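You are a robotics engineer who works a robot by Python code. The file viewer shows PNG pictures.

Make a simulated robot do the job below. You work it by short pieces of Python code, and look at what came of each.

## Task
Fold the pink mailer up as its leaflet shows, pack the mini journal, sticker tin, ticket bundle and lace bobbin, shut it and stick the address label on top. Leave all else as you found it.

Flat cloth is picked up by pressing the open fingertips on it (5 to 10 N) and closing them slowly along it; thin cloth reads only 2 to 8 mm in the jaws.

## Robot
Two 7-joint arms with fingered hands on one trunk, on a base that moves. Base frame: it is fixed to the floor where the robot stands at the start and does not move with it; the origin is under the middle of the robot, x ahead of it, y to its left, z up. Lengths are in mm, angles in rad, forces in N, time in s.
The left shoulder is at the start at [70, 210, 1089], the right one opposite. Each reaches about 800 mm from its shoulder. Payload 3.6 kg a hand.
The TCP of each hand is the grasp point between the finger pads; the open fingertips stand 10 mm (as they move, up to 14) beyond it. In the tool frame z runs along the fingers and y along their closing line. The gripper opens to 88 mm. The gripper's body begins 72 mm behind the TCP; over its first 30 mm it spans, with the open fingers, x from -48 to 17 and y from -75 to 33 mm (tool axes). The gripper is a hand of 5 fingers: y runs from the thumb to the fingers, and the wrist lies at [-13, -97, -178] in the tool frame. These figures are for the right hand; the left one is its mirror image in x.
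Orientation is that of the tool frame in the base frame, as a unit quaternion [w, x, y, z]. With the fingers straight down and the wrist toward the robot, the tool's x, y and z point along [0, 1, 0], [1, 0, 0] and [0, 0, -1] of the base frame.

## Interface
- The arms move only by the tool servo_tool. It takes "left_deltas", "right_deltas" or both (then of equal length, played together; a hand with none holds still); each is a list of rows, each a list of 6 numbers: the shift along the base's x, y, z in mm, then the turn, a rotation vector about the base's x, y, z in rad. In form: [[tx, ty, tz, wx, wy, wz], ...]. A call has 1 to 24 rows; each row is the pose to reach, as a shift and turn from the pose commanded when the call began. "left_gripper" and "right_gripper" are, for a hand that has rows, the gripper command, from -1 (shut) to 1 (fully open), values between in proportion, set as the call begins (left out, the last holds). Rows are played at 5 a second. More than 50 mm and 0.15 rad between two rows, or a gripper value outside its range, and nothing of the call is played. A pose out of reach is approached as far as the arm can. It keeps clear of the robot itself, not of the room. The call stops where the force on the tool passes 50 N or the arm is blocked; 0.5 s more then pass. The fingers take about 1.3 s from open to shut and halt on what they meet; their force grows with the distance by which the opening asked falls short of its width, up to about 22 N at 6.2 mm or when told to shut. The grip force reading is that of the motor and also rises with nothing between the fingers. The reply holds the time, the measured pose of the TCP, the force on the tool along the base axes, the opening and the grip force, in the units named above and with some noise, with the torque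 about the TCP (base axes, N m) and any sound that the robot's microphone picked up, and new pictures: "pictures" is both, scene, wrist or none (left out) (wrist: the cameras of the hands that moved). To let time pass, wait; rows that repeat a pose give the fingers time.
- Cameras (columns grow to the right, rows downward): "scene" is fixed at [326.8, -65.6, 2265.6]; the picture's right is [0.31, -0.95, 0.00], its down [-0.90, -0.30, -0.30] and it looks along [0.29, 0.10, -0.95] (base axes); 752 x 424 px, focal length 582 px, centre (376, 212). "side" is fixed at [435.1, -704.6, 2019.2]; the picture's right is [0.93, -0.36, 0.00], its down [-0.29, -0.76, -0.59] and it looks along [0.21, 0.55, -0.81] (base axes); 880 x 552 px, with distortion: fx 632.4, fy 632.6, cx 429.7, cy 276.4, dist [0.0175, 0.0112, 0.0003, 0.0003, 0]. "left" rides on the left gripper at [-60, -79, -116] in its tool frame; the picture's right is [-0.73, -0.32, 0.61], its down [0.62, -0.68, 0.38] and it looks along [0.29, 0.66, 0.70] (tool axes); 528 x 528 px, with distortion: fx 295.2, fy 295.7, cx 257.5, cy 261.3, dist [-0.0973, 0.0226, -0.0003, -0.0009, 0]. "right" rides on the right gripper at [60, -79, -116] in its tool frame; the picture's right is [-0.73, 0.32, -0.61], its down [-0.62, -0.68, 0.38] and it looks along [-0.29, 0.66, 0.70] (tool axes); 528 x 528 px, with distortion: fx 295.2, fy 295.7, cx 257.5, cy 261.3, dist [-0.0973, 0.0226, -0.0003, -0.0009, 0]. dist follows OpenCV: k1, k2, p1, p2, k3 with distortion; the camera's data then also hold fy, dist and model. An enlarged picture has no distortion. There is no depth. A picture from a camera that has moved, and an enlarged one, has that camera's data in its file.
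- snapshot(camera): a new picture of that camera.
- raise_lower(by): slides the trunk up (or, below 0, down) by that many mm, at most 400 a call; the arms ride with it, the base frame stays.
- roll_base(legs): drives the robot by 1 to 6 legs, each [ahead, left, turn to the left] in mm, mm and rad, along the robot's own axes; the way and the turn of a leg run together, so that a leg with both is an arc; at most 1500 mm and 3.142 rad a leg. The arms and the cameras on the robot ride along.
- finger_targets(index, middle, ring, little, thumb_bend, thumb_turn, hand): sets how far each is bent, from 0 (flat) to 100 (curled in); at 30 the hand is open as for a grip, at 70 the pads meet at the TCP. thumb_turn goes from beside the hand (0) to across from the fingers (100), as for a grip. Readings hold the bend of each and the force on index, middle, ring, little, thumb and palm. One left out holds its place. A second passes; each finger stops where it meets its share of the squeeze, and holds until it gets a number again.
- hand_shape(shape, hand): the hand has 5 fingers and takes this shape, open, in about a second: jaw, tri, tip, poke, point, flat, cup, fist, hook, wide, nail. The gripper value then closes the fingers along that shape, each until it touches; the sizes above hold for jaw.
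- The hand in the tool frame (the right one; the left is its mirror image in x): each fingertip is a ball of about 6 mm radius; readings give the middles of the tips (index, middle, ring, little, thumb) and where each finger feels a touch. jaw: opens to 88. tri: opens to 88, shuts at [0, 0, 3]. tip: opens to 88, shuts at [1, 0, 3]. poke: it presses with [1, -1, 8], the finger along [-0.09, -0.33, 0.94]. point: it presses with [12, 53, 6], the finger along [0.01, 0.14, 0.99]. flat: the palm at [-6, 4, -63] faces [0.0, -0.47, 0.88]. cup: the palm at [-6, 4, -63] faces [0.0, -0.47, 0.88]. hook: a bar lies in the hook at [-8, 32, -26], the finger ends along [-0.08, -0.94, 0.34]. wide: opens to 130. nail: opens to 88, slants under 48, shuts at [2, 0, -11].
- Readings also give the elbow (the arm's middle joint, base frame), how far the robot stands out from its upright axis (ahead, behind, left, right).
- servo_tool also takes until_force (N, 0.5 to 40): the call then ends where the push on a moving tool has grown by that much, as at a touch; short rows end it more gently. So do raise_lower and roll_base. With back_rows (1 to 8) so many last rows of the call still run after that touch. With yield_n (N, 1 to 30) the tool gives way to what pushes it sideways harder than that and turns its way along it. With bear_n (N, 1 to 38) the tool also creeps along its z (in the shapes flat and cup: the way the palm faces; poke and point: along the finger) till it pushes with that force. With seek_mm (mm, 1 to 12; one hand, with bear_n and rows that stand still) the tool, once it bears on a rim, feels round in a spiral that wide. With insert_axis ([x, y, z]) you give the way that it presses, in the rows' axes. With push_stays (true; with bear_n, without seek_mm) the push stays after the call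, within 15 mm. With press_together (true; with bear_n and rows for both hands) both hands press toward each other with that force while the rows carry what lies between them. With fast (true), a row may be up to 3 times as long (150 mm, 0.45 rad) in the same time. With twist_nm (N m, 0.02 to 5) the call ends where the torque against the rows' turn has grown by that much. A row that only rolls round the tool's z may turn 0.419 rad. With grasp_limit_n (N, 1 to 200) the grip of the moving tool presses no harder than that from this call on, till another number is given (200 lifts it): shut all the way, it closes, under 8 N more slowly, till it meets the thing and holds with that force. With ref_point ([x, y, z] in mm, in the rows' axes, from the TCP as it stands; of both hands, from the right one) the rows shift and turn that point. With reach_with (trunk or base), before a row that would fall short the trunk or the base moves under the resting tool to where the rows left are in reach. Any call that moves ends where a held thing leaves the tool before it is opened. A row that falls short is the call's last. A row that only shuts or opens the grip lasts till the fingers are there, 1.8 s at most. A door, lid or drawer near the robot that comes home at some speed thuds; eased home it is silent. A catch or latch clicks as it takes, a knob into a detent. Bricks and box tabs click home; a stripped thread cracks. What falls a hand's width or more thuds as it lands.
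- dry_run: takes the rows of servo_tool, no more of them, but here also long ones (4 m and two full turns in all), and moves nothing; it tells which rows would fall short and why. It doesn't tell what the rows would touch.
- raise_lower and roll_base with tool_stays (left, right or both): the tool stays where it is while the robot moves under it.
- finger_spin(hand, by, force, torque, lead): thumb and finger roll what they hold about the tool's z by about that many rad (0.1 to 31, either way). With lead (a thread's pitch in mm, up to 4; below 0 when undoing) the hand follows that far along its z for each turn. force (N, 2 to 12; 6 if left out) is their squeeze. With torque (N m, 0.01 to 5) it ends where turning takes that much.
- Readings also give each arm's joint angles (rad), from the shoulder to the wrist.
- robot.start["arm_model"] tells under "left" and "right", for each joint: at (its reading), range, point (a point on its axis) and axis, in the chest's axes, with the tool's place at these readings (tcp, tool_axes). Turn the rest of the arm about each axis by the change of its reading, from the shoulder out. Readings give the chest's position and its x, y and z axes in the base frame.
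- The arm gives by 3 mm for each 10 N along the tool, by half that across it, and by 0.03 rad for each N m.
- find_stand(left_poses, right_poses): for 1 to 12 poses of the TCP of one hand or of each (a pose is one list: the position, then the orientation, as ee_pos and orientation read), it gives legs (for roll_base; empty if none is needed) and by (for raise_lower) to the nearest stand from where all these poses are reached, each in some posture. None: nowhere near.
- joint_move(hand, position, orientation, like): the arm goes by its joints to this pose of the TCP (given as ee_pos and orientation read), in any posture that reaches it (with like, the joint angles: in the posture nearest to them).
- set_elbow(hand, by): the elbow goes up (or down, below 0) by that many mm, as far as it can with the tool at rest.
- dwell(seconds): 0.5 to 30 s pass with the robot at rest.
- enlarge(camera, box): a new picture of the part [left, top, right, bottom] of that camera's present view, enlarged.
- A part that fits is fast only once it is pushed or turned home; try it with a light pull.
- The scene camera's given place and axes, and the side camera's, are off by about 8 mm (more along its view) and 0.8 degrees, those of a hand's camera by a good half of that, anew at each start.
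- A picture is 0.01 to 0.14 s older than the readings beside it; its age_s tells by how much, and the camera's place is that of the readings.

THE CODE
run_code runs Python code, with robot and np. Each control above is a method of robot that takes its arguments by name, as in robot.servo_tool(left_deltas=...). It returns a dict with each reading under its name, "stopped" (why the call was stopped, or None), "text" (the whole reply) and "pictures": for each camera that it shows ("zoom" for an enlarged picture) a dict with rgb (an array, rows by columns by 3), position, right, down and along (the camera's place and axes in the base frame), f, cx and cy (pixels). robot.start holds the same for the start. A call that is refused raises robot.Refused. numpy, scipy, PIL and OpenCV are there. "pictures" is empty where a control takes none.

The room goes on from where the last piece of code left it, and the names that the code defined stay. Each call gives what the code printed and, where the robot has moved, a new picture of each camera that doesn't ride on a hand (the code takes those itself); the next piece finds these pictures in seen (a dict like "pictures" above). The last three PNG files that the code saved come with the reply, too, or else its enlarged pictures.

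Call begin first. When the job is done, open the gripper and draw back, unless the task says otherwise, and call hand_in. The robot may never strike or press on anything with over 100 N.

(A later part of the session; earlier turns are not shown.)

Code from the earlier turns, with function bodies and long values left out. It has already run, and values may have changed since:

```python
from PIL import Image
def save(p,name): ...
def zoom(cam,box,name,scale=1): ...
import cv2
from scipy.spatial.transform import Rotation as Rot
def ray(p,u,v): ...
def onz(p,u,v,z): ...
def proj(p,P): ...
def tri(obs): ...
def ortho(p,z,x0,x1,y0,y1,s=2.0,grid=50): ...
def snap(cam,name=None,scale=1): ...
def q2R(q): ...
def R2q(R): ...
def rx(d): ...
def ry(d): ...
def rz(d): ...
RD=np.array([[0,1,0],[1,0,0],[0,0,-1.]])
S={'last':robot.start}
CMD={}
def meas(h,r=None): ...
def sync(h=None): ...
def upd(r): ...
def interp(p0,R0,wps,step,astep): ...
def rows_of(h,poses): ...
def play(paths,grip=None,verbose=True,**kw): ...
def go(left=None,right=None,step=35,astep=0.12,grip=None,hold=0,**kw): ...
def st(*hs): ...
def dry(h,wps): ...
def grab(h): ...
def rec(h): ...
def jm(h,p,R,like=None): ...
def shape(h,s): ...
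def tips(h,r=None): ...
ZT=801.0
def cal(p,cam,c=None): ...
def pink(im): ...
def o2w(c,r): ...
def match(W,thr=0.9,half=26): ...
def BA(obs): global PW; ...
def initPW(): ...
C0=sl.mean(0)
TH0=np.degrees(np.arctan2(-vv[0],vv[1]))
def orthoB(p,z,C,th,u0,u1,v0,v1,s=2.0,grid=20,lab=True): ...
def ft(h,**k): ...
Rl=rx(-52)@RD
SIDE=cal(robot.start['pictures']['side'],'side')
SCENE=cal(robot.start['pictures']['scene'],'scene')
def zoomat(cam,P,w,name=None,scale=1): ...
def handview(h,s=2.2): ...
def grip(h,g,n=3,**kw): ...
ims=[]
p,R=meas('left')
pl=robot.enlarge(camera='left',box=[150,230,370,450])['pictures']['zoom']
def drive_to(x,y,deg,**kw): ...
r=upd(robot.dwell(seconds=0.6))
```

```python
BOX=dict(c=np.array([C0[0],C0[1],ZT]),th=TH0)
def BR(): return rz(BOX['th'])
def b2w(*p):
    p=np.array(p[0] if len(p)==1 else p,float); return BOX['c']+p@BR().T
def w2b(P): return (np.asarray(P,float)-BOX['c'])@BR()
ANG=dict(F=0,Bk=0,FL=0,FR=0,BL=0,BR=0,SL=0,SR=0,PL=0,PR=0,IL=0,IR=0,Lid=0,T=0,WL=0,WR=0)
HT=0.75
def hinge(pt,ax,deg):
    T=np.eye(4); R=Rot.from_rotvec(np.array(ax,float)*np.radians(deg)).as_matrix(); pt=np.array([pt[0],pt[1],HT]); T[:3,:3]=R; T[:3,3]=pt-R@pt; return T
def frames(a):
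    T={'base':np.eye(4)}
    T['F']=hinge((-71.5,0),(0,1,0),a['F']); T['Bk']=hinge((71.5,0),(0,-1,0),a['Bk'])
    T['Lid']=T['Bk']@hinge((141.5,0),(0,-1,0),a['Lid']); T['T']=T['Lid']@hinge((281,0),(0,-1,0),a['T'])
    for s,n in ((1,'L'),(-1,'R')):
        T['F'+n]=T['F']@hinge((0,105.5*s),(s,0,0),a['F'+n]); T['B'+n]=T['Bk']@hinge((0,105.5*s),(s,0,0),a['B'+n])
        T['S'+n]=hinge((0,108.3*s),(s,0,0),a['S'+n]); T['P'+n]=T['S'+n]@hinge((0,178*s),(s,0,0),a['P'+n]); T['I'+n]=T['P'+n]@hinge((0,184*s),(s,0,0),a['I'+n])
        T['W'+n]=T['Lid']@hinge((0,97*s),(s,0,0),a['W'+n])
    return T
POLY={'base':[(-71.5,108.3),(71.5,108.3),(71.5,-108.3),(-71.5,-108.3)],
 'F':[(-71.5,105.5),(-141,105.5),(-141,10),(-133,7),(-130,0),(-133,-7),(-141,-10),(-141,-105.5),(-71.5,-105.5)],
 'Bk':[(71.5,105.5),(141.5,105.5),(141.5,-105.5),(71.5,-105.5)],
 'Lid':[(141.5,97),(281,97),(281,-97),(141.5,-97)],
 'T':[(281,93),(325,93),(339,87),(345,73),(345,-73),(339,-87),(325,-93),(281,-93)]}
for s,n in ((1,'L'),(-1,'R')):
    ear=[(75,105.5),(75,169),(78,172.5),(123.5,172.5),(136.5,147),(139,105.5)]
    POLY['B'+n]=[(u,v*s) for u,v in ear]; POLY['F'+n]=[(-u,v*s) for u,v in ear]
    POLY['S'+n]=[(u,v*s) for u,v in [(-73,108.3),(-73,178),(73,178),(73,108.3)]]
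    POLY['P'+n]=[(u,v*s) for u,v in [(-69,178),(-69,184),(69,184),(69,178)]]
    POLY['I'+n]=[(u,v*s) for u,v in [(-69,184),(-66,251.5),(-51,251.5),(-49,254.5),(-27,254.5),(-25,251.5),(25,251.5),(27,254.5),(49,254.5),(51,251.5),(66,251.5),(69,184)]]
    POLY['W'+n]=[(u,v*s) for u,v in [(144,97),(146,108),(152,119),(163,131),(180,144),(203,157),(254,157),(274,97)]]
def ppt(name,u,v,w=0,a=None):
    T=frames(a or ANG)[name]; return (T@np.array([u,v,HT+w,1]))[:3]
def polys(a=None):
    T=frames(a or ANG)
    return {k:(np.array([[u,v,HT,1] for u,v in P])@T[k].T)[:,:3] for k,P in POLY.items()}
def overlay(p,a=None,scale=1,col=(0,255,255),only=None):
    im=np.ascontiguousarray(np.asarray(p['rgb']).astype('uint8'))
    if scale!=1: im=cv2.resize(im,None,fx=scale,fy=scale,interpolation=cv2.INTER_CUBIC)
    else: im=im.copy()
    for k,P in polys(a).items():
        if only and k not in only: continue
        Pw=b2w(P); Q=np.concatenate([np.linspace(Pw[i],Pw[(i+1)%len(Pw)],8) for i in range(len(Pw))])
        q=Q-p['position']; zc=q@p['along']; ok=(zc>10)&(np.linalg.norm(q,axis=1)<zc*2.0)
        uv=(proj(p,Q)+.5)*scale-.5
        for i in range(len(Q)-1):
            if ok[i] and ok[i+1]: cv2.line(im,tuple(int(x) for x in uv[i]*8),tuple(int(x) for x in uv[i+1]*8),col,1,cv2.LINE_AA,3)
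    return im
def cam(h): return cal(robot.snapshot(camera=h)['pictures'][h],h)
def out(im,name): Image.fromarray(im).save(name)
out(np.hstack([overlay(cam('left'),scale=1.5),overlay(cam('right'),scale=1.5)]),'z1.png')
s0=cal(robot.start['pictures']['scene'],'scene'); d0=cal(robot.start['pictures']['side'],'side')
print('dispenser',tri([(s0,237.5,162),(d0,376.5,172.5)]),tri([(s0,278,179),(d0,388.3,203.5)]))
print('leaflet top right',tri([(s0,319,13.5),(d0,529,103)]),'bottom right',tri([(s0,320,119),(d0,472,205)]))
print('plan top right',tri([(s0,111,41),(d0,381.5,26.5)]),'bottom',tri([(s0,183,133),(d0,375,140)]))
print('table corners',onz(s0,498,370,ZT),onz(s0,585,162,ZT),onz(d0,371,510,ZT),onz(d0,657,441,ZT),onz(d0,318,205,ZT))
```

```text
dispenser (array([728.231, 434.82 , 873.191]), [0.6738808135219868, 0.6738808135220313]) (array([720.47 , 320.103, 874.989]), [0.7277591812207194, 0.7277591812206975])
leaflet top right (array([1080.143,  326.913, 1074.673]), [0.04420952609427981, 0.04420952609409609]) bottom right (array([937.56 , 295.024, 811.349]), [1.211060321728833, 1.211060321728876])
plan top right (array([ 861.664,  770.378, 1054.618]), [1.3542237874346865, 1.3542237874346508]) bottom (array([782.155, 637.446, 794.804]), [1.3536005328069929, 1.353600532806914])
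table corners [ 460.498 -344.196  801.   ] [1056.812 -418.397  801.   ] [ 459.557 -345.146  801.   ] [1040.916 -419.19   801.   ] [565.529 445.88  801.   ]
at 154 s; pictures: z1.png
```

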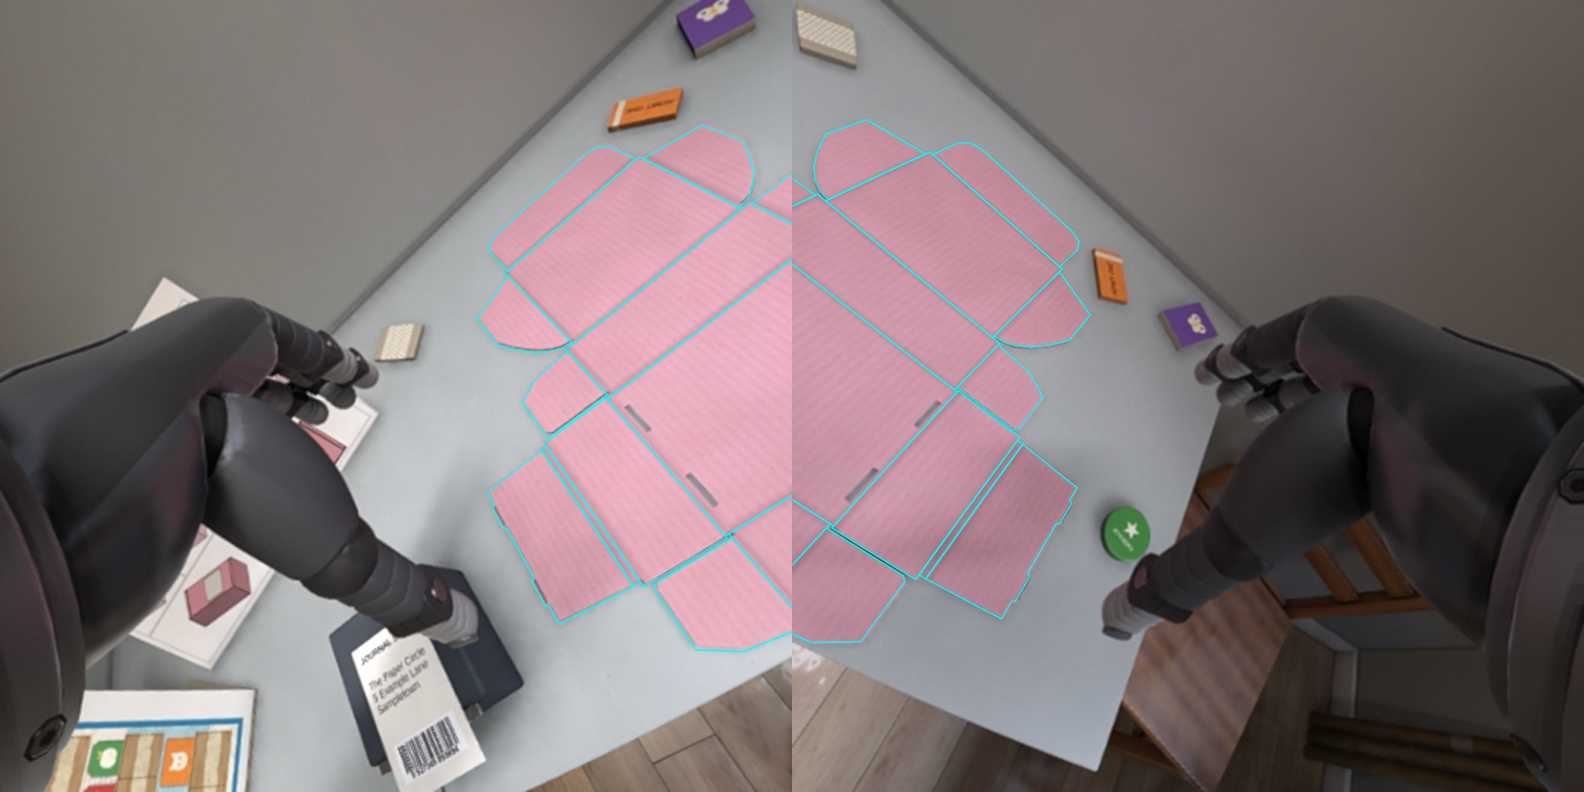

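```python
from scipy.optimize import brentq
MCP=np.array([[9,26,-68],[-7,29,-68],[-21,24,-70],[-33,19,-74.]]); FL=[(39,21.5,14.5),(42,24,15),(39,23,14.5),(31,19,14)]
def seg(a,b,r0,r1=None,n=None):
    a=np.array(a,float);b=np.array(b,float); r1=r0 if r1 is None else r1
    n=n or max(2,int(np.linalg.norm(b-a)/(0.6*min(r0,r1)))+1); t=np.linspace(0,1,n)[:,None]
    return np.c_[a+(b-a)*t, r0+(r1-r0)*t]
def handsph(h,tp=None):
    tp=np.array(tp if tp is not None else S['last'][h+'_fingertips'],float).copy()
    if h=='left': tp[:,0]*=-1
    parts={}
    for i,n in enumerate(('index','middle','ring','little')):
        m=MCP[i]; l1,l2,l3=FL[i]; d=tp[i]-m; D=np.hypot(d[1],d[2])
        f=lambda a: abs(l1+l2*np.exp(1j*a)+l3*np.exp(1.7j*a))-D
        a=0 if f(0)<=0 else (2.0 if f(2.0)>0 else brentq(f,0,2.0))
        e=l1+l2*np.exp(1j*a)+l3*np.exp(1.7j*a); rot=(d[1]+1j*d[2])/e
        j1=l1*rot; j2=(l1+l2*np.exp(1j*a))*rot
        P1=m+[d[0]*.5,j1.real,j1.imag]; P2=m+[d[0]*.8,j2.real,j2.imag]
        parts[n]=np.r_[seg(m,P1,7.5,6.5),seg(P1,P2,6.5,6),seg(P2,tp[i],6,6)]
    b=np.array([6,-22,-82.]); t=tp[4]; d=t-b; D=np.linalg.norm(d); e=d/D
    o=np.array([0.15,-1,0.35]) if t[0]<25 else np.array([1,-0.6,0.]); o=o-(o@e)*e; o/=np.linalg.norm(o); bow=np.sqrt(max(88**2-D*D,0))*0.42
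    P1=b+d*0.42+o*bow*0.9; P2=b+d*0.78+o*bow*0.85
    parts['thumb']=np.r_[seg(b,P1,12,9),seg(P1,P2,7,7),seg(P2,t,6.5,6.3)]
    parts['palm']=np.concatenate([seg([x*0.8-3,-40,-98],[x,y,-73],15,11) for x,y in ((8,20),(-7,22),(-21,18),(-33,13))])
    parts['wrist']=np.r_[seg([-13,-62,-128],[-13,-75,-147],36,38,3),seg([-13,-97,-178],[-13,-105,-190],50,50,2)]
    parts['cam']=np.r_[seg([60,-80,-121],[64,-88,-131],17,17,2),seg([60,-80,-128],[15,-62,-125],10,10)]
    if h=='left':
        for v in parts.values(): v[:,0]*=-1
    return parts
def ptpoly(Q,T,poly):
    L=(Q-T[:3,3])@T[:3,:3]; L[:,2]-=HT; P=np.array(poly,float); A_=P; B_=np.roll(P,-1,0); d=B_-A_
    t=np.clip(((L[:,None,:2]-A_)*d).sum(-1)/(d*d).sum(-1),0,1); de=np.linalg.norm(L[:,None,:2]-A_-t[...,None]*d,axis=-1).min(1)
    x=L[:,0:1];y=L[:,1:2]; cr=((A_[:,1]>y)!=(B_[:,1]>y))&(x<A_[:,0]+(y-A_[:,1])*d[:,0]/np.where(d[:,1]==0,1e-9,d[:,1]))
    ins=cr.sum(1)%2==1
    return np.where(ins,abs(L[:,2]),np.hypot(de,L[:,2]))-HT
TT=-7.65; TO=np.array([460.0,-344.7,ZT])
def w2t(P): return (np.asarray(P,float)-TO)@rz(TT)
def dbox(Q,lo,hi):
    d=np.maximum(np.array(lo)-Q,Q-np.array(hi)); return np.linalg.norm(np.maximum(d,0),axis=1)+np.minimum(d.max(1),0)
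print('disp in table frame',w2t([[728,435,875],[720,320,875]]),w2t([[937,295,811],[1080,327,1075]]),w2t(b2w(0,0,0)))
OBST={'table':([0,0,-30],[600,1600,0]),'disp':([15,690,0],[170,815,82]),'leaflet':([370,690,0],[600,1100,280]),'wall':([600,-500,-800],[700,1600,1500])}
def clear(h,pose,tp=None,a=None,lim=8,other=None,skip=()):
    p,R=pose; res={}; T=frames(a or ANG)
    for n,s in handsph(h,tp).items():
        W=p+s[:,:3]@R.T; Q=w2b(W)
        for k in POLY:
            if k in skip: continue
            d=(ptpoly(Q,T[k],POLY[k])-s[:,3]).min()
            if d<lim: res[n+'-'+k]=round(float(d),1)
        for k,(lo,hi) in OBST.items():
            if k in skip: continue
            d=(dbox(w2t(W),lo,hi)-s[:,3]).min()
            if d<lim: res[n+'-'+k]=round(float(d),1)
        if other is not None:
            oh='left' if h=='right' else 'right'; (po,Ro),otp=other
            for m,so in handsph(oh,otp).items():
                Wo=po+so[:,:3]@Ro.T; d=(np.linalg.norm(W[:,None]-Wo,axis=-1)-s[:,3:4]-so[:,3]).min()
                if d<lim+7: res[n+'-o.'+m]=round(float(d),1)
    return res
def ori(yaw=0,pitch=0,roll=0):
    # pitch<0: fingers swing forward/up ; roll about the heading axis
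    return BR()@rz(yaw)@rx(roll)@ry(pitch)@RD
def at(pb,R,off=(0,0,0)): return (b2w(pb)-R@np.array(off,float),R)
for yaw in (-45,-60,-75,-90):
    print(yaw,dry('left',[at((-20,30,100),ori(yaw)),at((-20,30,11),ori(yaw)),at((-60,30,11),ori(yaw))]).split('\n')[0])
for yaw in (0,20,40):
    print(yaw,dry('right',[at((-200,-50,50),ori(yaw,-20),(9,80,-20)),at((-170,-50,-10),ori(yaw,-25),(9,80,-20)),at((-60,-50,50),ori(yaw,0),(9,80,-20))]).split('\n')[0])
```

```text
disp in table frame [[161.82  808.437  74.   ]
 [169.2   693.396  74.   ]] [[387.597 697.505  10.   ]
 [525.064 748.257 274.   ]] [142.846 380.527   0.   ]
-45 every row is in reach
-60 every row is in reach
-75 every row is in reach
-90 every row is in reach
0 right hand would fall short: row 1, 2, 3 (row 1: joint 4 at its end (1 is at the shoulder); short by 300.0 mm and 0.279 rad; another posture of the arm reaches the last pose; with reach_with the robot looks for a place from which the rows are in reach)
20 right hand would fall short: row 1, 2, 3 (row 1: joint 4 at its end (1 is at the shoulder); short by 289.0 mm and 0.384 rad; another posture of the arm reaches the last pose; with reach_with the robot looks for a place from which the rows are in reach)
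40 right hand would fall short: row 1, 2, 3 (row 1: joint 4 at its end (1 is at the shoulder); short by 270.0 mm and 0.593 rad; another posture of the arm reaches the last pose; with reach_with the robot looks for a place from which the rows are in reach)
at 157 s; pictures: scene, side
```

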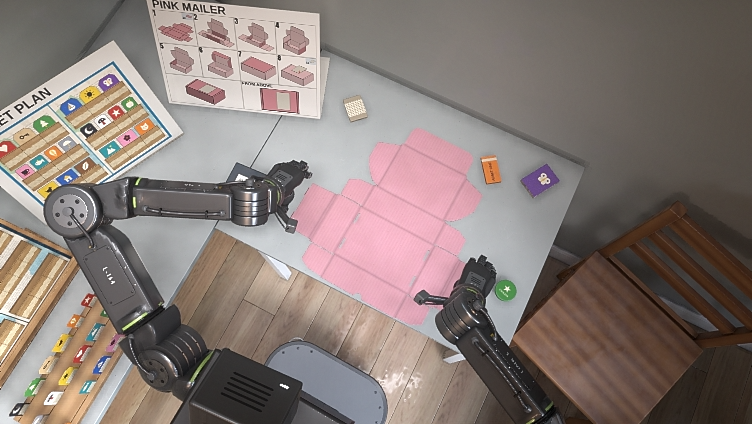

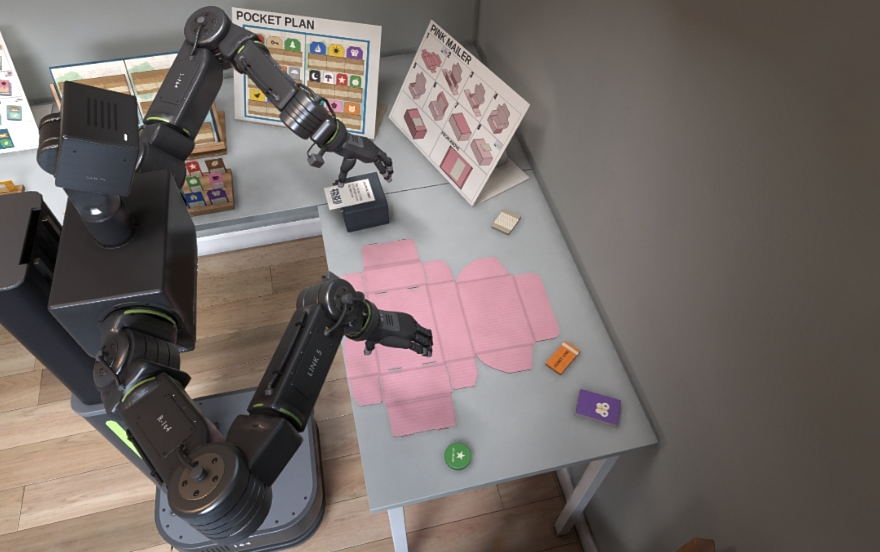

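```python
AM=robot.start['arm_model']
def rodr(a,t):
    K=np.array([[0,-a[2],a[1]],[a[2],0,-a[0]],[-a[1],a[0],0]]); return np.eye(3)+np.sin(t)*K+(1-np.cos(t))*K@K
AMN={h:{k:np.array(v,float) for k,v in AM[h].items()} for h in AM}
def fk(h,q):
    m=AMN[h]; R=np.eye(3); t=np.zeros(3); Ps=[];As=[]
    for i in range(7):
        a=m['axis'][i]/np.linalg.norm(m['axis'][i]); p=m['point'][i]
        Ps.append(R@p+t); As.append(R@a)
        Ri=rodr(a,q[i]-m['at'][i]); t=t+R@(p-Ri@p); R=R@Ri
    return R@m['tcp']+t, R@m['tool_axes'].T, np.array(Ps), np.array(As)
def chest(r=None):
    r=r or S['last']; return np.array(r['chest position'],float), np.array(r['chest axes'],float).T
def ik(h,pose,q0,ch=None,it=60):
    cp,cR=ch or chest(); p=cR.T@(pose[0]-cp); R=cR.T@pose[1]; lo,hi=AMN[h]['range'].T; q=np.array(q0,float); mid=(lo+hi)/2; rg=(hi-lo)/2
    for k in range(it):
        pp,RR,Ps,As=fk(h,q); e=np.r_[(p-pp)/300,Rot.from_matrix(R@RR.T).as_rotvec()]
        J=np.r_[np.cross(As,pp-Ps).T/300,As.T]; x=(q-mid)/rg
        w=np.ones(7)
        for _ in range(2):
            Jw=J*w; Ji=(w[:,None]*Jw.T)@np.linalg.inv(Jw@Jw.T+1e-4*np.eye(6)); dq=Ji@e
            if k<it-10: dq+=(np.eye(7)-Ji@J)@(-0.15*x**7*w)
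            w=np.where(((q>=hi-1e-6)&(dq>0))|((q<=lo+1e-6)&(dq<0)),0,w)
        dq*=min(1,0.25/max(abs(dq).max(),1e-9)); q=np.clip(q+dq,lo,hi)
    pp,RR,Ps,_=fk(h,q)
    err=np.linalg.norm(p-pp)+300*np.linalg.norm(Rot.from_matrix(R@RR.T).as_rotvec())
    return q,err,np.minimum(q-lo,hi-q).min(),cp+Ps@cR.T
for h in ('left','right'):
    cp,cR=chest(); pp,RR,Ps,_=fk(h,S['last'][h+'_joint angles']); print(cp+cR@pp-meas(h)[0], cp+cR@Ps[3],S['last'][h+'_elbow'])
def stand(u,v=0,z=1170,dth=0):
    p=b2w(u,v,0); p[2]=z; return p,rz(BOX['th']+dth)
def reach(h,poses,ch=None,q0=None):
    q=np.array(q0 if q0 is not None else S['last'][h+'_joint angles']); o=[]
    for ps in poses:
        q,e,m,P=ik(h,ps,q,ch); o.append((round(e,0),round(m,2)))
    return o,q
print(w2b(chest()[0]))
for su in (-510,-570,-630):
  for z in (1090,1170,1280):
    print(su,z,[ (yaw,reach('right',[at((-180,-50,50),ori(yaw,-20),(9,80,-20)),at((-170,-50,-10),ori(yaw,-20),(9,80,-20)),at((-60,-50,50),ori(yaw,0),(9,80,-20))],stand(su,0,z))[0]) for yaw in (20,45)])
```

```text
[-2.915  1.329  1.591] [ 438.181  513.017 1274.955] [437.2, 512.2, 1273.0]
[-1.622  0.281  0.977] [ 283.901 -398.745 1266.77 ] [284.2, -398.7, 1267.5]
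[-508.345   -6.708  369.9  ]
-510 1090 [(20, [(np.float64(78.0), np.float64(0.0)), (np.float64(9.0), np.float64(0.0)), (np.float64(0.0), np.float64(0.04))]), (45, [(np.float64(55.0), np.float64(0.0)), (np.float64(0.0), np.float64(0.03)), (np.float64(0.0), np.float64(0.17))])]
-510 1170 [(20, [(np.float64(0.0), np.float64(0.03)), (np.float64(0.0), np.float64(0.25)), (np.float64(0.0), np.float64(0.09))]), (45, [(np.float64(0.0), np.float64(0.08)), (np.float64(0.0), np.float64(0.3)), (np.float64(0.0), np.float64(0.29))])]
-510 1280 [(20, [(np.float64(0.0), np.float64(0.36)), (np.float64(0.0), np.float64(0.55)), (np.float64(0.0), np.float64(0.32))]), (45, [(np.float64(0.0), np.float64(0.47)), (np.float64(0.0), np.float64(0.74)), (np.float64(0.0), np.float64(0.57))])]
-570 1090 [(20, [(np.float64(38.0), np.float64(0.0)), (np.float64(0.0), np.float64(0.06)), (np.float64(0.0), np.float64(0.22))]), (45, [(np.float64(4.0), np.float64(0.0)), (np.float64(0.0), np.float64(0.17)), (np.float64(0.0), np.float64(0.39))])]
-570 1170 [(20, [(np.float64(0.0), np.float64(0.11)), (np.float64(0.0), np.float64(0.33)), (np.float64(0.0), np.float64(0.22))]), (45, [(np.float64(0.0), np.float64(0.2)), (np.float64(0.0), np.float64(0.42)), (np.float64(0.0), np.float64(0.51))])]
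-570 1280 [(20, [(np.float64(0.0), np.float64(0.39)), (np.float64(0.0), np.float64(0.58)), (np.float64(0.0), np.float64(0.42))]), (45, [(np.float64(0.0), np.float64(0.58)), (np.float64(0.0), np.float64(0.85)), (np.float64(0.0), np.float64(0.69))])]
-630 1090 [(20, [(np.float64(0.0), np.float64(0.02)), (np.float64(0.0), np.float64(0.2)), (np.float64(0.0), np.float64(0.3))]), (45, [(np.float64(0.0), np.float64(0.17)), (np.float64(0.0), np.float64(0.34)), (np.float64(0.0), np.float64(0.63))])]
-630 1170 [(20, [(np.float64(0.0), np.float64(0.23)), (np.float64(0.0), np.float64(0.44)), (np.float64(0.0), np.float64(0.35))]), (45, [(np.float64(0.0), np.float64(0.36)), (np.float64(0.0), np.float64(0.57)), (np.float64(0.0), np.float64(0.75))])]
-630 1280 [(20, [(np.float64(0.0), np.float64(0.46)), (np.float64(0.0), np.float64(0.65)), (np.float64(0.0), np.float64(0.54))]), (45, [(np.float64(0.0), np.float64(0.72)), (np.float64(0.0), np.float64(1.0)), (np.float64(0.0), np.float64(0.39))])]
at 157 s; pictures: none, as the robot has not moved
```

```python
r=upd(robot.raise_lower(by=100)); r=upd(robot.dwell(seconds=0.6)); sync()
def reach(h,poses,ch=None,q0=None):
    q=np.array(q0 if q0 is not None else S['last'][h+'_joint angles']); o=[]
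    for ps in poses:
        q,e,m,P=ik(h,ps,q,ch); o.append((int(round(e)),round(float(m),2)))
    return o,q
def stb(*hs):
    r=S['last']
    for h in hs or ('left','right'):
        p,R=meas(h); e=(p-CMD[h][0])@BR(); ea=np.degrees(np.linalg.norm(Rot.from_matrix(R@CMD[h][1].T).as_rotvec()))
        F=np.array(r.get(h+'_mean force') or r[h+'_force'])@BR(); T=w2b(tips(h))
        print(h[0],'t%.0f'%r['time_s'],'tcp',np.round(w2b(p),1),'err',np.round(e,1),'%.1f°'%ea,'F',np.round(F,1),'ff',r[h+'_finger forces'],'idx',np.round(T[0],1),'mid',np.round(T[1],1),'thb',np.round(T[4],1))
def settle(t=0.6): return upd(robot.dwell(seconds=t))
def fmean(h):
    r=S['last']; return np.array(r.get(h+'_mean force') or r[h+'_force'])
def press(h,F,d=(0,0,-1),maxd=14,k=0.3,tol=0.25):
    # creep along d until the reaction along -d is about F
    d=np.array(d,float); d/=np.linalg.norm(d); tot=0
    for i in range(14):
        settle(0.5); f=-fmean(h)@d
        if abs(f-F)<max(0.8,tol*F): break
        s=float(np.clip((F-f)*k,-2.5,2.5 if f<0.8 else 1.5))
        if tot+s>maxd: print('press: max travel'); break
        tot+=s; p,R=CMD[h]; go(**{h:(p+d*s,R)})
    return f
Rl=ori(-75)
wp=[at((-5,45,150),Rl),at((-5,45,22),Rl)]
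print(reach('left',wp)); print(clear('left',wp[1],lim=15))
go(left=wp[0],right=at((-40,-260,200),ori(0))); go(left=wp[1],step=25); settle(); stb()
print(press('left',8,maxd=18)); stb('left')
```

```text
([(0, 0.72), (0, 0.77)], array([ 0.992,  0.52 , -1.552,  1.333,  1.549, -0.642, -0.688]))
{'index-base': 12.9, 'index-table': 14.4, 'middle-base': 11.9, 'middle-table': 13.4, 'thumb-base': 13.7}
l t167 tcp [-6.9 45.6 21. ] err [-1.9  0.6 -1. ] 0.1° F [-0.1  0.   0. ] ff [0.0, 0.0, 0.0, 0.0, 0.1, 0.1] idx [ 1.4 -3.2 19.5] mid [14.  -0.4 18.5] thb [-19.5  93.2  20.4]
r t167 tcp [ -41.8 -260.3  202. ] err [-1.8 -0.3  2. ] 0.3° F [0.1 0.2 0.2] ff [0.0, 0.1, 0.0, 0.1, 0.1, 0.0] idx [   7.1 -255.6  199.9] mid [   8.  -268.8  198.6] thb [ -90.8 -260.3  200.5]
6.49
l t175 tcp [-6.3 47.1 12.1] err [-1.3  2.1  2.7] 0.3° F [0.2 0.9 6.5] ff [0.1, 6.5, 0.1, 0.0, 0.0, 0.1] idx [ 1.9 -1.7 10.8] mid [15.9  0.7  9.2] thb [-18.9  94.7  11.3]
at 175 s; pictures: scene, side
```

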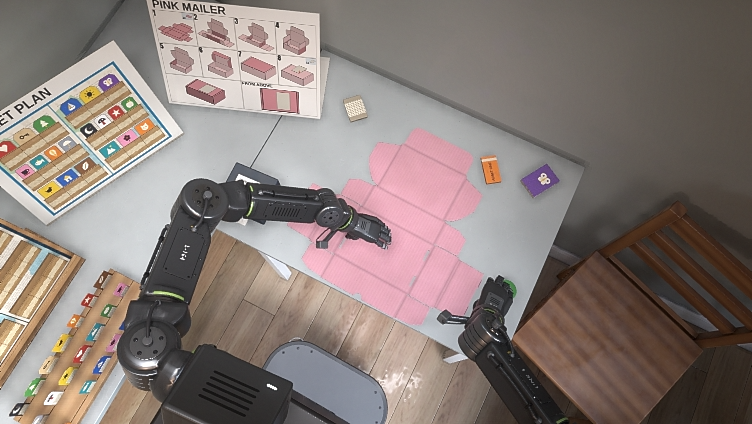

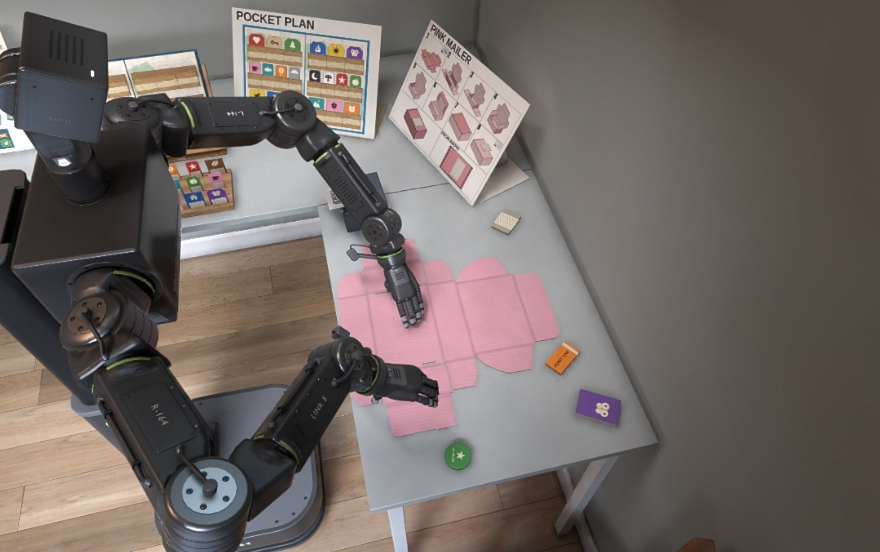

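```python
def rot_about(h,R1,off):
    p,R=CMD[h]; off=np.array(off,float); return (p+R@off-R1@off,R1)
go(left=rot_about('left',ori(-75,-1.8),(9,50,3))); print(press('left',10,tol=0.15)); stb('left')
shape('right','nail'); grip('right',-0.1,n=5); r=settle(); print(r['right_fingertips'],r['right_finger_gap'])
TH=np.array(r['right_fingertips'][4])
Rr=ori(0,-10)
wp=[at((-85,-222,80),Rr,TH),at((-85,-222,16),Rr,TH)]
print(reach('right',wp)); print(clear('right',wp[1],lim=20))
go(right=wp[0]); go(right=wp[1],step=20); settle(); stb('right')
print(press('right',2.5,maxd=14)); stb('right')
p,R=meas('right')
zoomat('side',tips('right')[4],70,'z1.png'); save(robot.enlarge(camera='right',box=[130,230,350,450])['pictures']['zoom'],'z2.png')
```

```text
9.07
l t179 tcp [-6.7 46.1 10. ] err [-1.6  1.1  2.2] 0.3° F [-0.3  0.3  9.1] ff [0.1, 5.8, 0.0, 0.0, 3.2, 0.0] idx [ 1.7 -2.6 10.2] mid [15.6 -0.2  8.6] thb [-19.4  93.7   7.7]
[[1.3, 25.8, -11.0], [-8.4, -3.0, -39.1], [-21.0, -5.6, -46.6], [-29.9, -6.7, -51.6], [-0.9, -27.1, -11.3]] 40.0
([(0, 0.38), (0, 0.48)], array([ 0.664,  0.959, -1.517,  1.893, -0.138, -0.938,  1.624]))
{'index-IR': 17.4, 'index-table': 18.9, 'thumb-IR': 16.3, 'thumb-table': 9.7}
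r t187 tcp [ -55.8 -221.1    9.6] err [0.6 0.  0. ] 0.2° F [-0.  -0.3 -0.5] ff [0.1, 0.1, 0.0, 0.0, 0.0, 0.1] idx [ -32.3 -219.8   24.9] mid [ -65.5 -229.4   47.6] thb [ -84.4 -221.9   16. ]
-0.15
r t203 tcp [ -56.1 -221.7    0. ] err [ 0.3 -0.6  0.8] 0.2° F [ 0.7 -0.4  0. ] ff [0.0, 0.1, 0.1, 0.1, 0.1, 0.0] idx [ -32.6 -220.4   15.3] mid [ -65.9 -229.9   38. ] thb [ -84.7 -222.5    6.4]
at 204 s; pictures: scene, side, z1.png, z2.png
```

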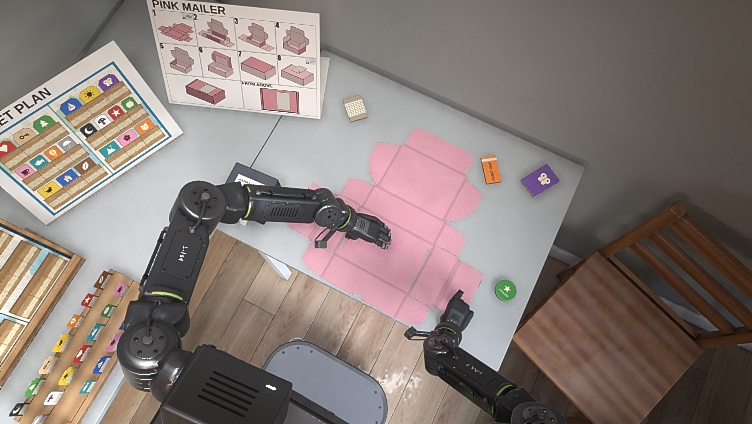

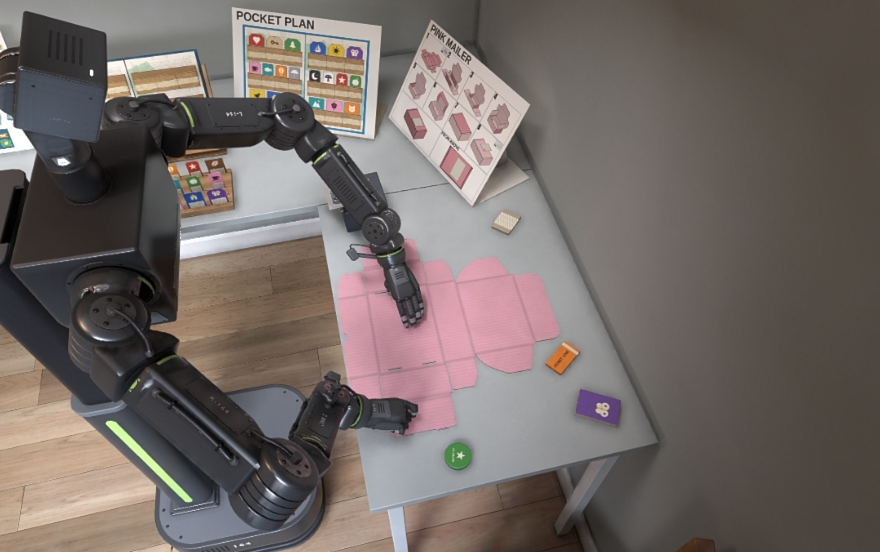

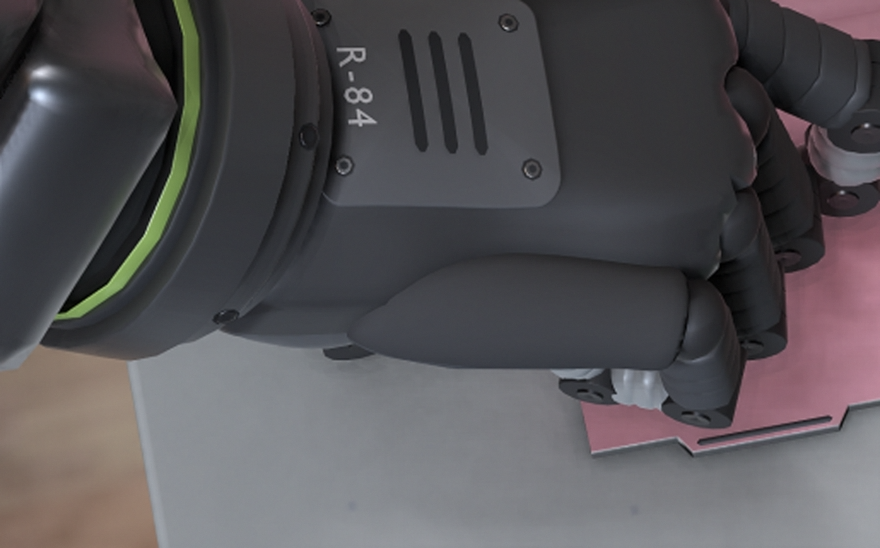

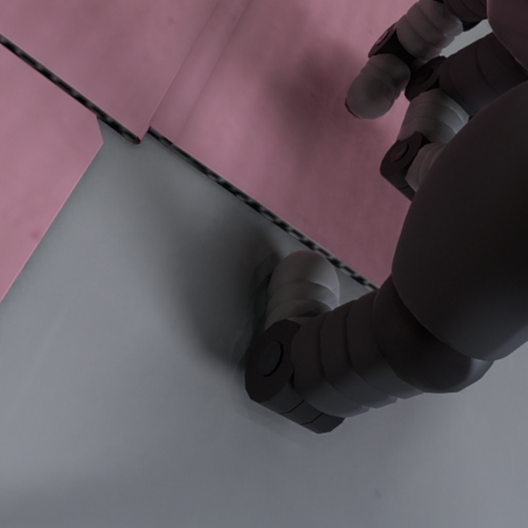

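```python
def press(h,F,d=(0,0,-1),maxd=14,k=0.3,tol=0.2,free=1.5):
    d=np.array(d,float); d/=np.linalg.norm(d); tot=0
    for i in range(20):
        settle(0.5); f=-fmean(h)@d
        if abs(f-F)<max(0.7,tol*F): break
        s=float(free if f<0.8 else np.clip((F-f)*k,-2.5,1.5))
        if tot+s>maxd: print('press: max travel'); break
        tot+=s; p,R=CMD[h]; go(**{h:(p+d*s,R)})
    return round(float(f),1)
def shift(h,d,step=10,**kw):
    p,R=CMD[h]; return go(**{h:(p+BR()@np.array(d,float),R)},step=step,**kw)
def hz(h,box,name=None,sz=None):
    p=cal(robot.enlarge(camera=h,box=box)['pictures']['zoom'],h)
    if name: Image.fromarray(p['rgb']).resize((sz or 528,)*2,Image.LANCZOS).save(name)
    return p
print(press('right',3,maxd=6,free=1)); stb('right')
ims=[]
for d in (8,3,2,2,2,2):
    shift('right',(d,0,0),step=2); settle(); stb('right'); ims.append(hz('right',[200,290,300,390])['rgb'])
    if fmean('right')@BR()[:,0]<-6: break
while len(ims)<6: ims.append(ims[-1]*0)
out(np.vstack([np.hstack(ims[:3]),np.hstack(ims[3:])]),'z1.png')
```

```text
2.9
r t219 tcp [ -57.7 -220.6   -0.6] err [-1.3  0.5  2.1] 0.4° F [-0.2  0.9  2.9] ff [0.0, 0.0, 0.0, 0.0, 2.6, 0.1] idx [ -34.1 -219.4   14.7] mid [ -67.4 -228.9   37.4] thb [ -85.9 -219.4    6.8]
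r t221 tcp [ -49.  -220.    -1.6] err [-0.7  1.1  1.1] 0.3° F [-1.2 -0.3  3.6] ff [0.0, 0.0, 0.0, 0.0, 3.1, 0.0] idx [ -25.5 -218.8   13.7] mid [ -58.7 -228.3   36.4] thb [ -76.2 -215.2    5.8]
r t223 tcp [ -47.1 -219.4   -0.8] err [-1.8  1.7  1.9] 0.4° F [-1.9  1.6  3.8] ff [0.1, 0.0, 0.1, 0.0, 4.5, 0.1] idx [ -23.6 -218.2   14.5] mid [ -56.8 -227.6   37.2] thb [ -76.2 -217.8    6.2]
r t224 tcp [ -44.7 -219.8   -1.5] err [-1.4  1.3  1.2] 0.3° F [-2.3  0.2  4.2] ff [0.0, 0.0, 0.0, 0.0, 5.3, 0.0] idx [ -21.2 -218.5   13.8] mid [ -54.4 -228.    36.5] thb [ -72.8 -219.2    5. ]
r t226 tcp [ -41.9 -220.9   -1.4] err [-0.5  0.2  1.3] 0.4° F [-3.1 -0.5  4.9] ff [0.1, 0.1, 0.0, 0.0, 6.0, 0.2] idx [ -18.3 -219.7   13.8] mid [ -51.5 -229.3   36.6] thb [ -70.1 -220.2    4.9]
r t227 tcp [ -42.  -220.    -0.7] err [-2.7  1.1  2. ] 0.3° F [-3.6 -1.5  3.8] ff [0.1, 0.0, 0.0, 0.1, 5.4, 0.0] idx [ -18.5 -218.8   14.6] mid [ -51.7 -228.4   37.3] thb [ -69.6 -218.2    5.9]
r t229 tcp [ -39.  -219.3   -1.5] err [-1.7  1.8  1.2] 0.4° F [-4.2 -0.8  6.2] ff [0.1, 0.0, 0.0, 0.1, 6.9, 0.1] idx [ -15.5 -218.1   13.7] mid [ -48.6 -227.7   36.5] thb [ -68.5 -217.6    5.2]
at 229 s; pictures: scene, side, z1.png
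```

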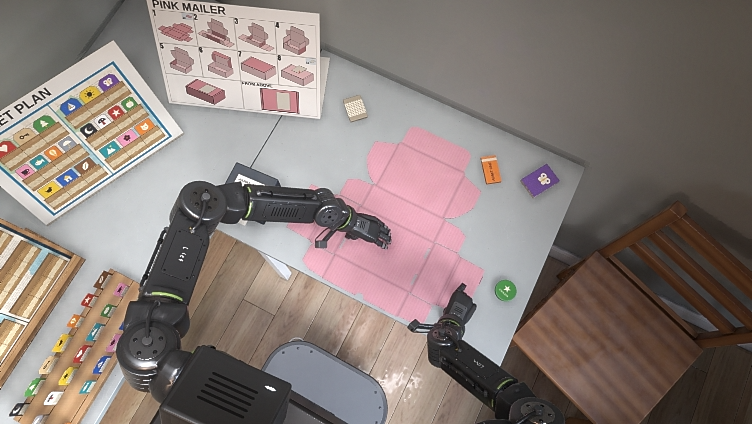

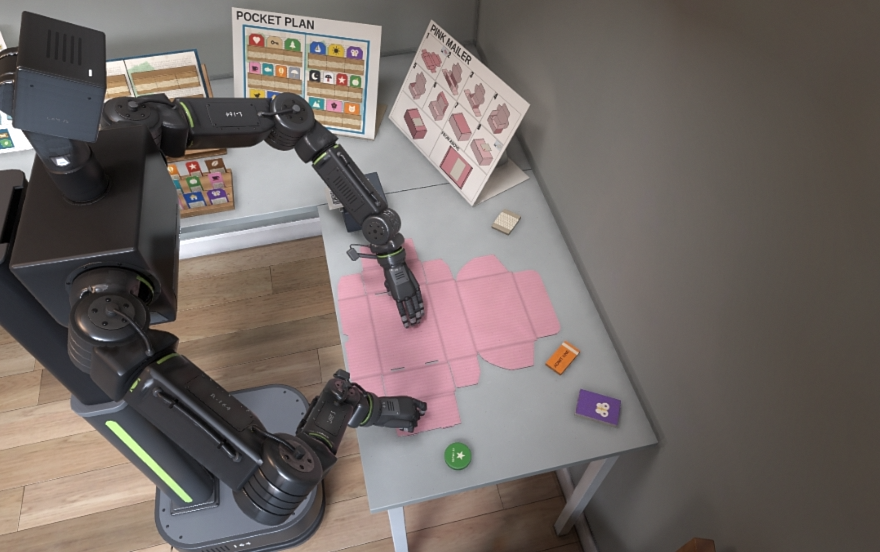

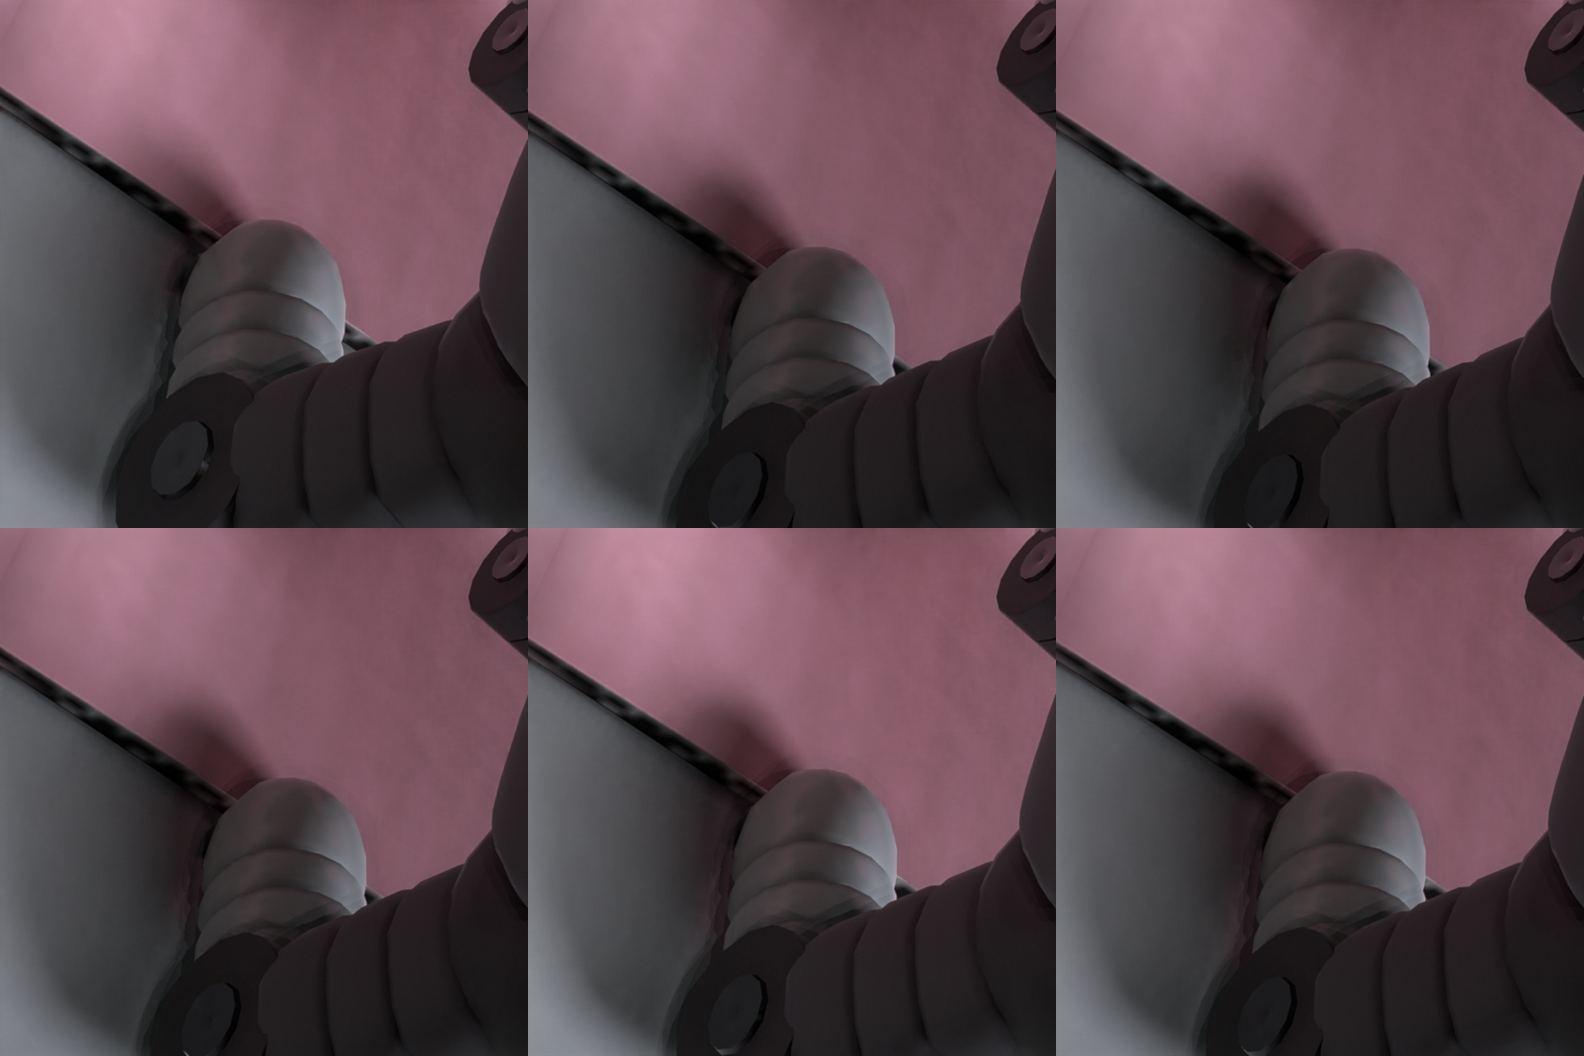

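```python
ims=[]
for d in ((1,0,2),(1,0,2),(1,0,2),(0.5,0,3),(0,0,4),(0,0,5)):
    shift('right',d,step=2); settle(); stb('right'); ims.append(hz('right',[160,250,340,430])['rgb'])
out(np.vstack([np.hstack(ims[:3]),np.hstack(ims[3:])]),'z1.png'); stb('left')
```

```text
r t233 tcp [ -36.4 -221.3   -1.1] err [-0.1 -0.2 -0.4] 0.3° F [-2.4 -0.9  1.8] ff [0.0, 0.0, 0.0, 0.1, 3.2, 0.0] idx [ -12.9 -220.1   14.2] mid [ -46.2 -229.6   36.9] thb [ -65.4 -219.5    4.4]
r t235 tcp [ -35.3 -220.6    1.1] err [ 0.   0.5 -0.2] 0.3° F [-0.8  0.6 -0.1] ff [0.0, 0.0, 0.0, 0.0, 0.5, 0.1] idx [ -11.9 -219.4   16.5] mid [ -45.2 -228.9   39.1] thb [ -63.7 -218.3    8.3]
r t236 tcp [ -34.4 -221.     1.6] err [-0.1  0.1 -1.7] 0.3° F [ 0.1 -0.1  0.1] ff [0.0, 0.1, 0.0, 0.0, 0.1, 0.1] idx [ -11.  -219.8   17. ] mid [ -44.3 -229.3   39.6] thb [ -63.1 -219.9    8.8]
r t238 tcp [ -33.7 -220.     6.1] err [ 0.1  1.1 -0.2] 0.3° F [-0.3 -0.  -0. ] ff [0.1, 0.0, 0.1, 0.0, 0.0, 0.0] idx [ -10.2 -218.8   21.5] mid [ -43.6 -228.3   44.1] thb [ -62.4 -218.8   13.3]
r t240 tcp [ -34.1 -220.6   10.2] err [-0.3  0.5 -0.1] 0.3° F [ 0.2  0.2 -0.1] ff [0.1, 0.0, 0.0, 0.0, 0.0, 0.1] idx [ -10.6 -219.4   25.6] mid [ -44.  -228.9   48.2] thb [ -62.8 -219.4   17.4]
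r t242 tcp [ -34.5 -220.4   15.9] err [-0.6  0.7  0.6] 0.3° F [-0.2 -0.3 -0. ] ff [0.0, 0.0, 0.1, 0.0, 0.0, 0.1] idx [ -11.  -219.2   31.3] mid [ -44.3 -228.7   53.9] thb [ -63.2 -219.3   23.1]
l t242 tcp [-6.9 45.2 10.9] err [-1.9  0.1  3.1] 0.4° F [-0.6  0.3 10.3] ff [0.0, 3.6, 0.0, 0.1, 6.8, 0.0] idx [ 1.3 -3.6 10.6] mid [14.9 -1.1  9.3] thb [-20.4  91.    8.9]
at 242 s; pictures: scene, side, z1.png
```

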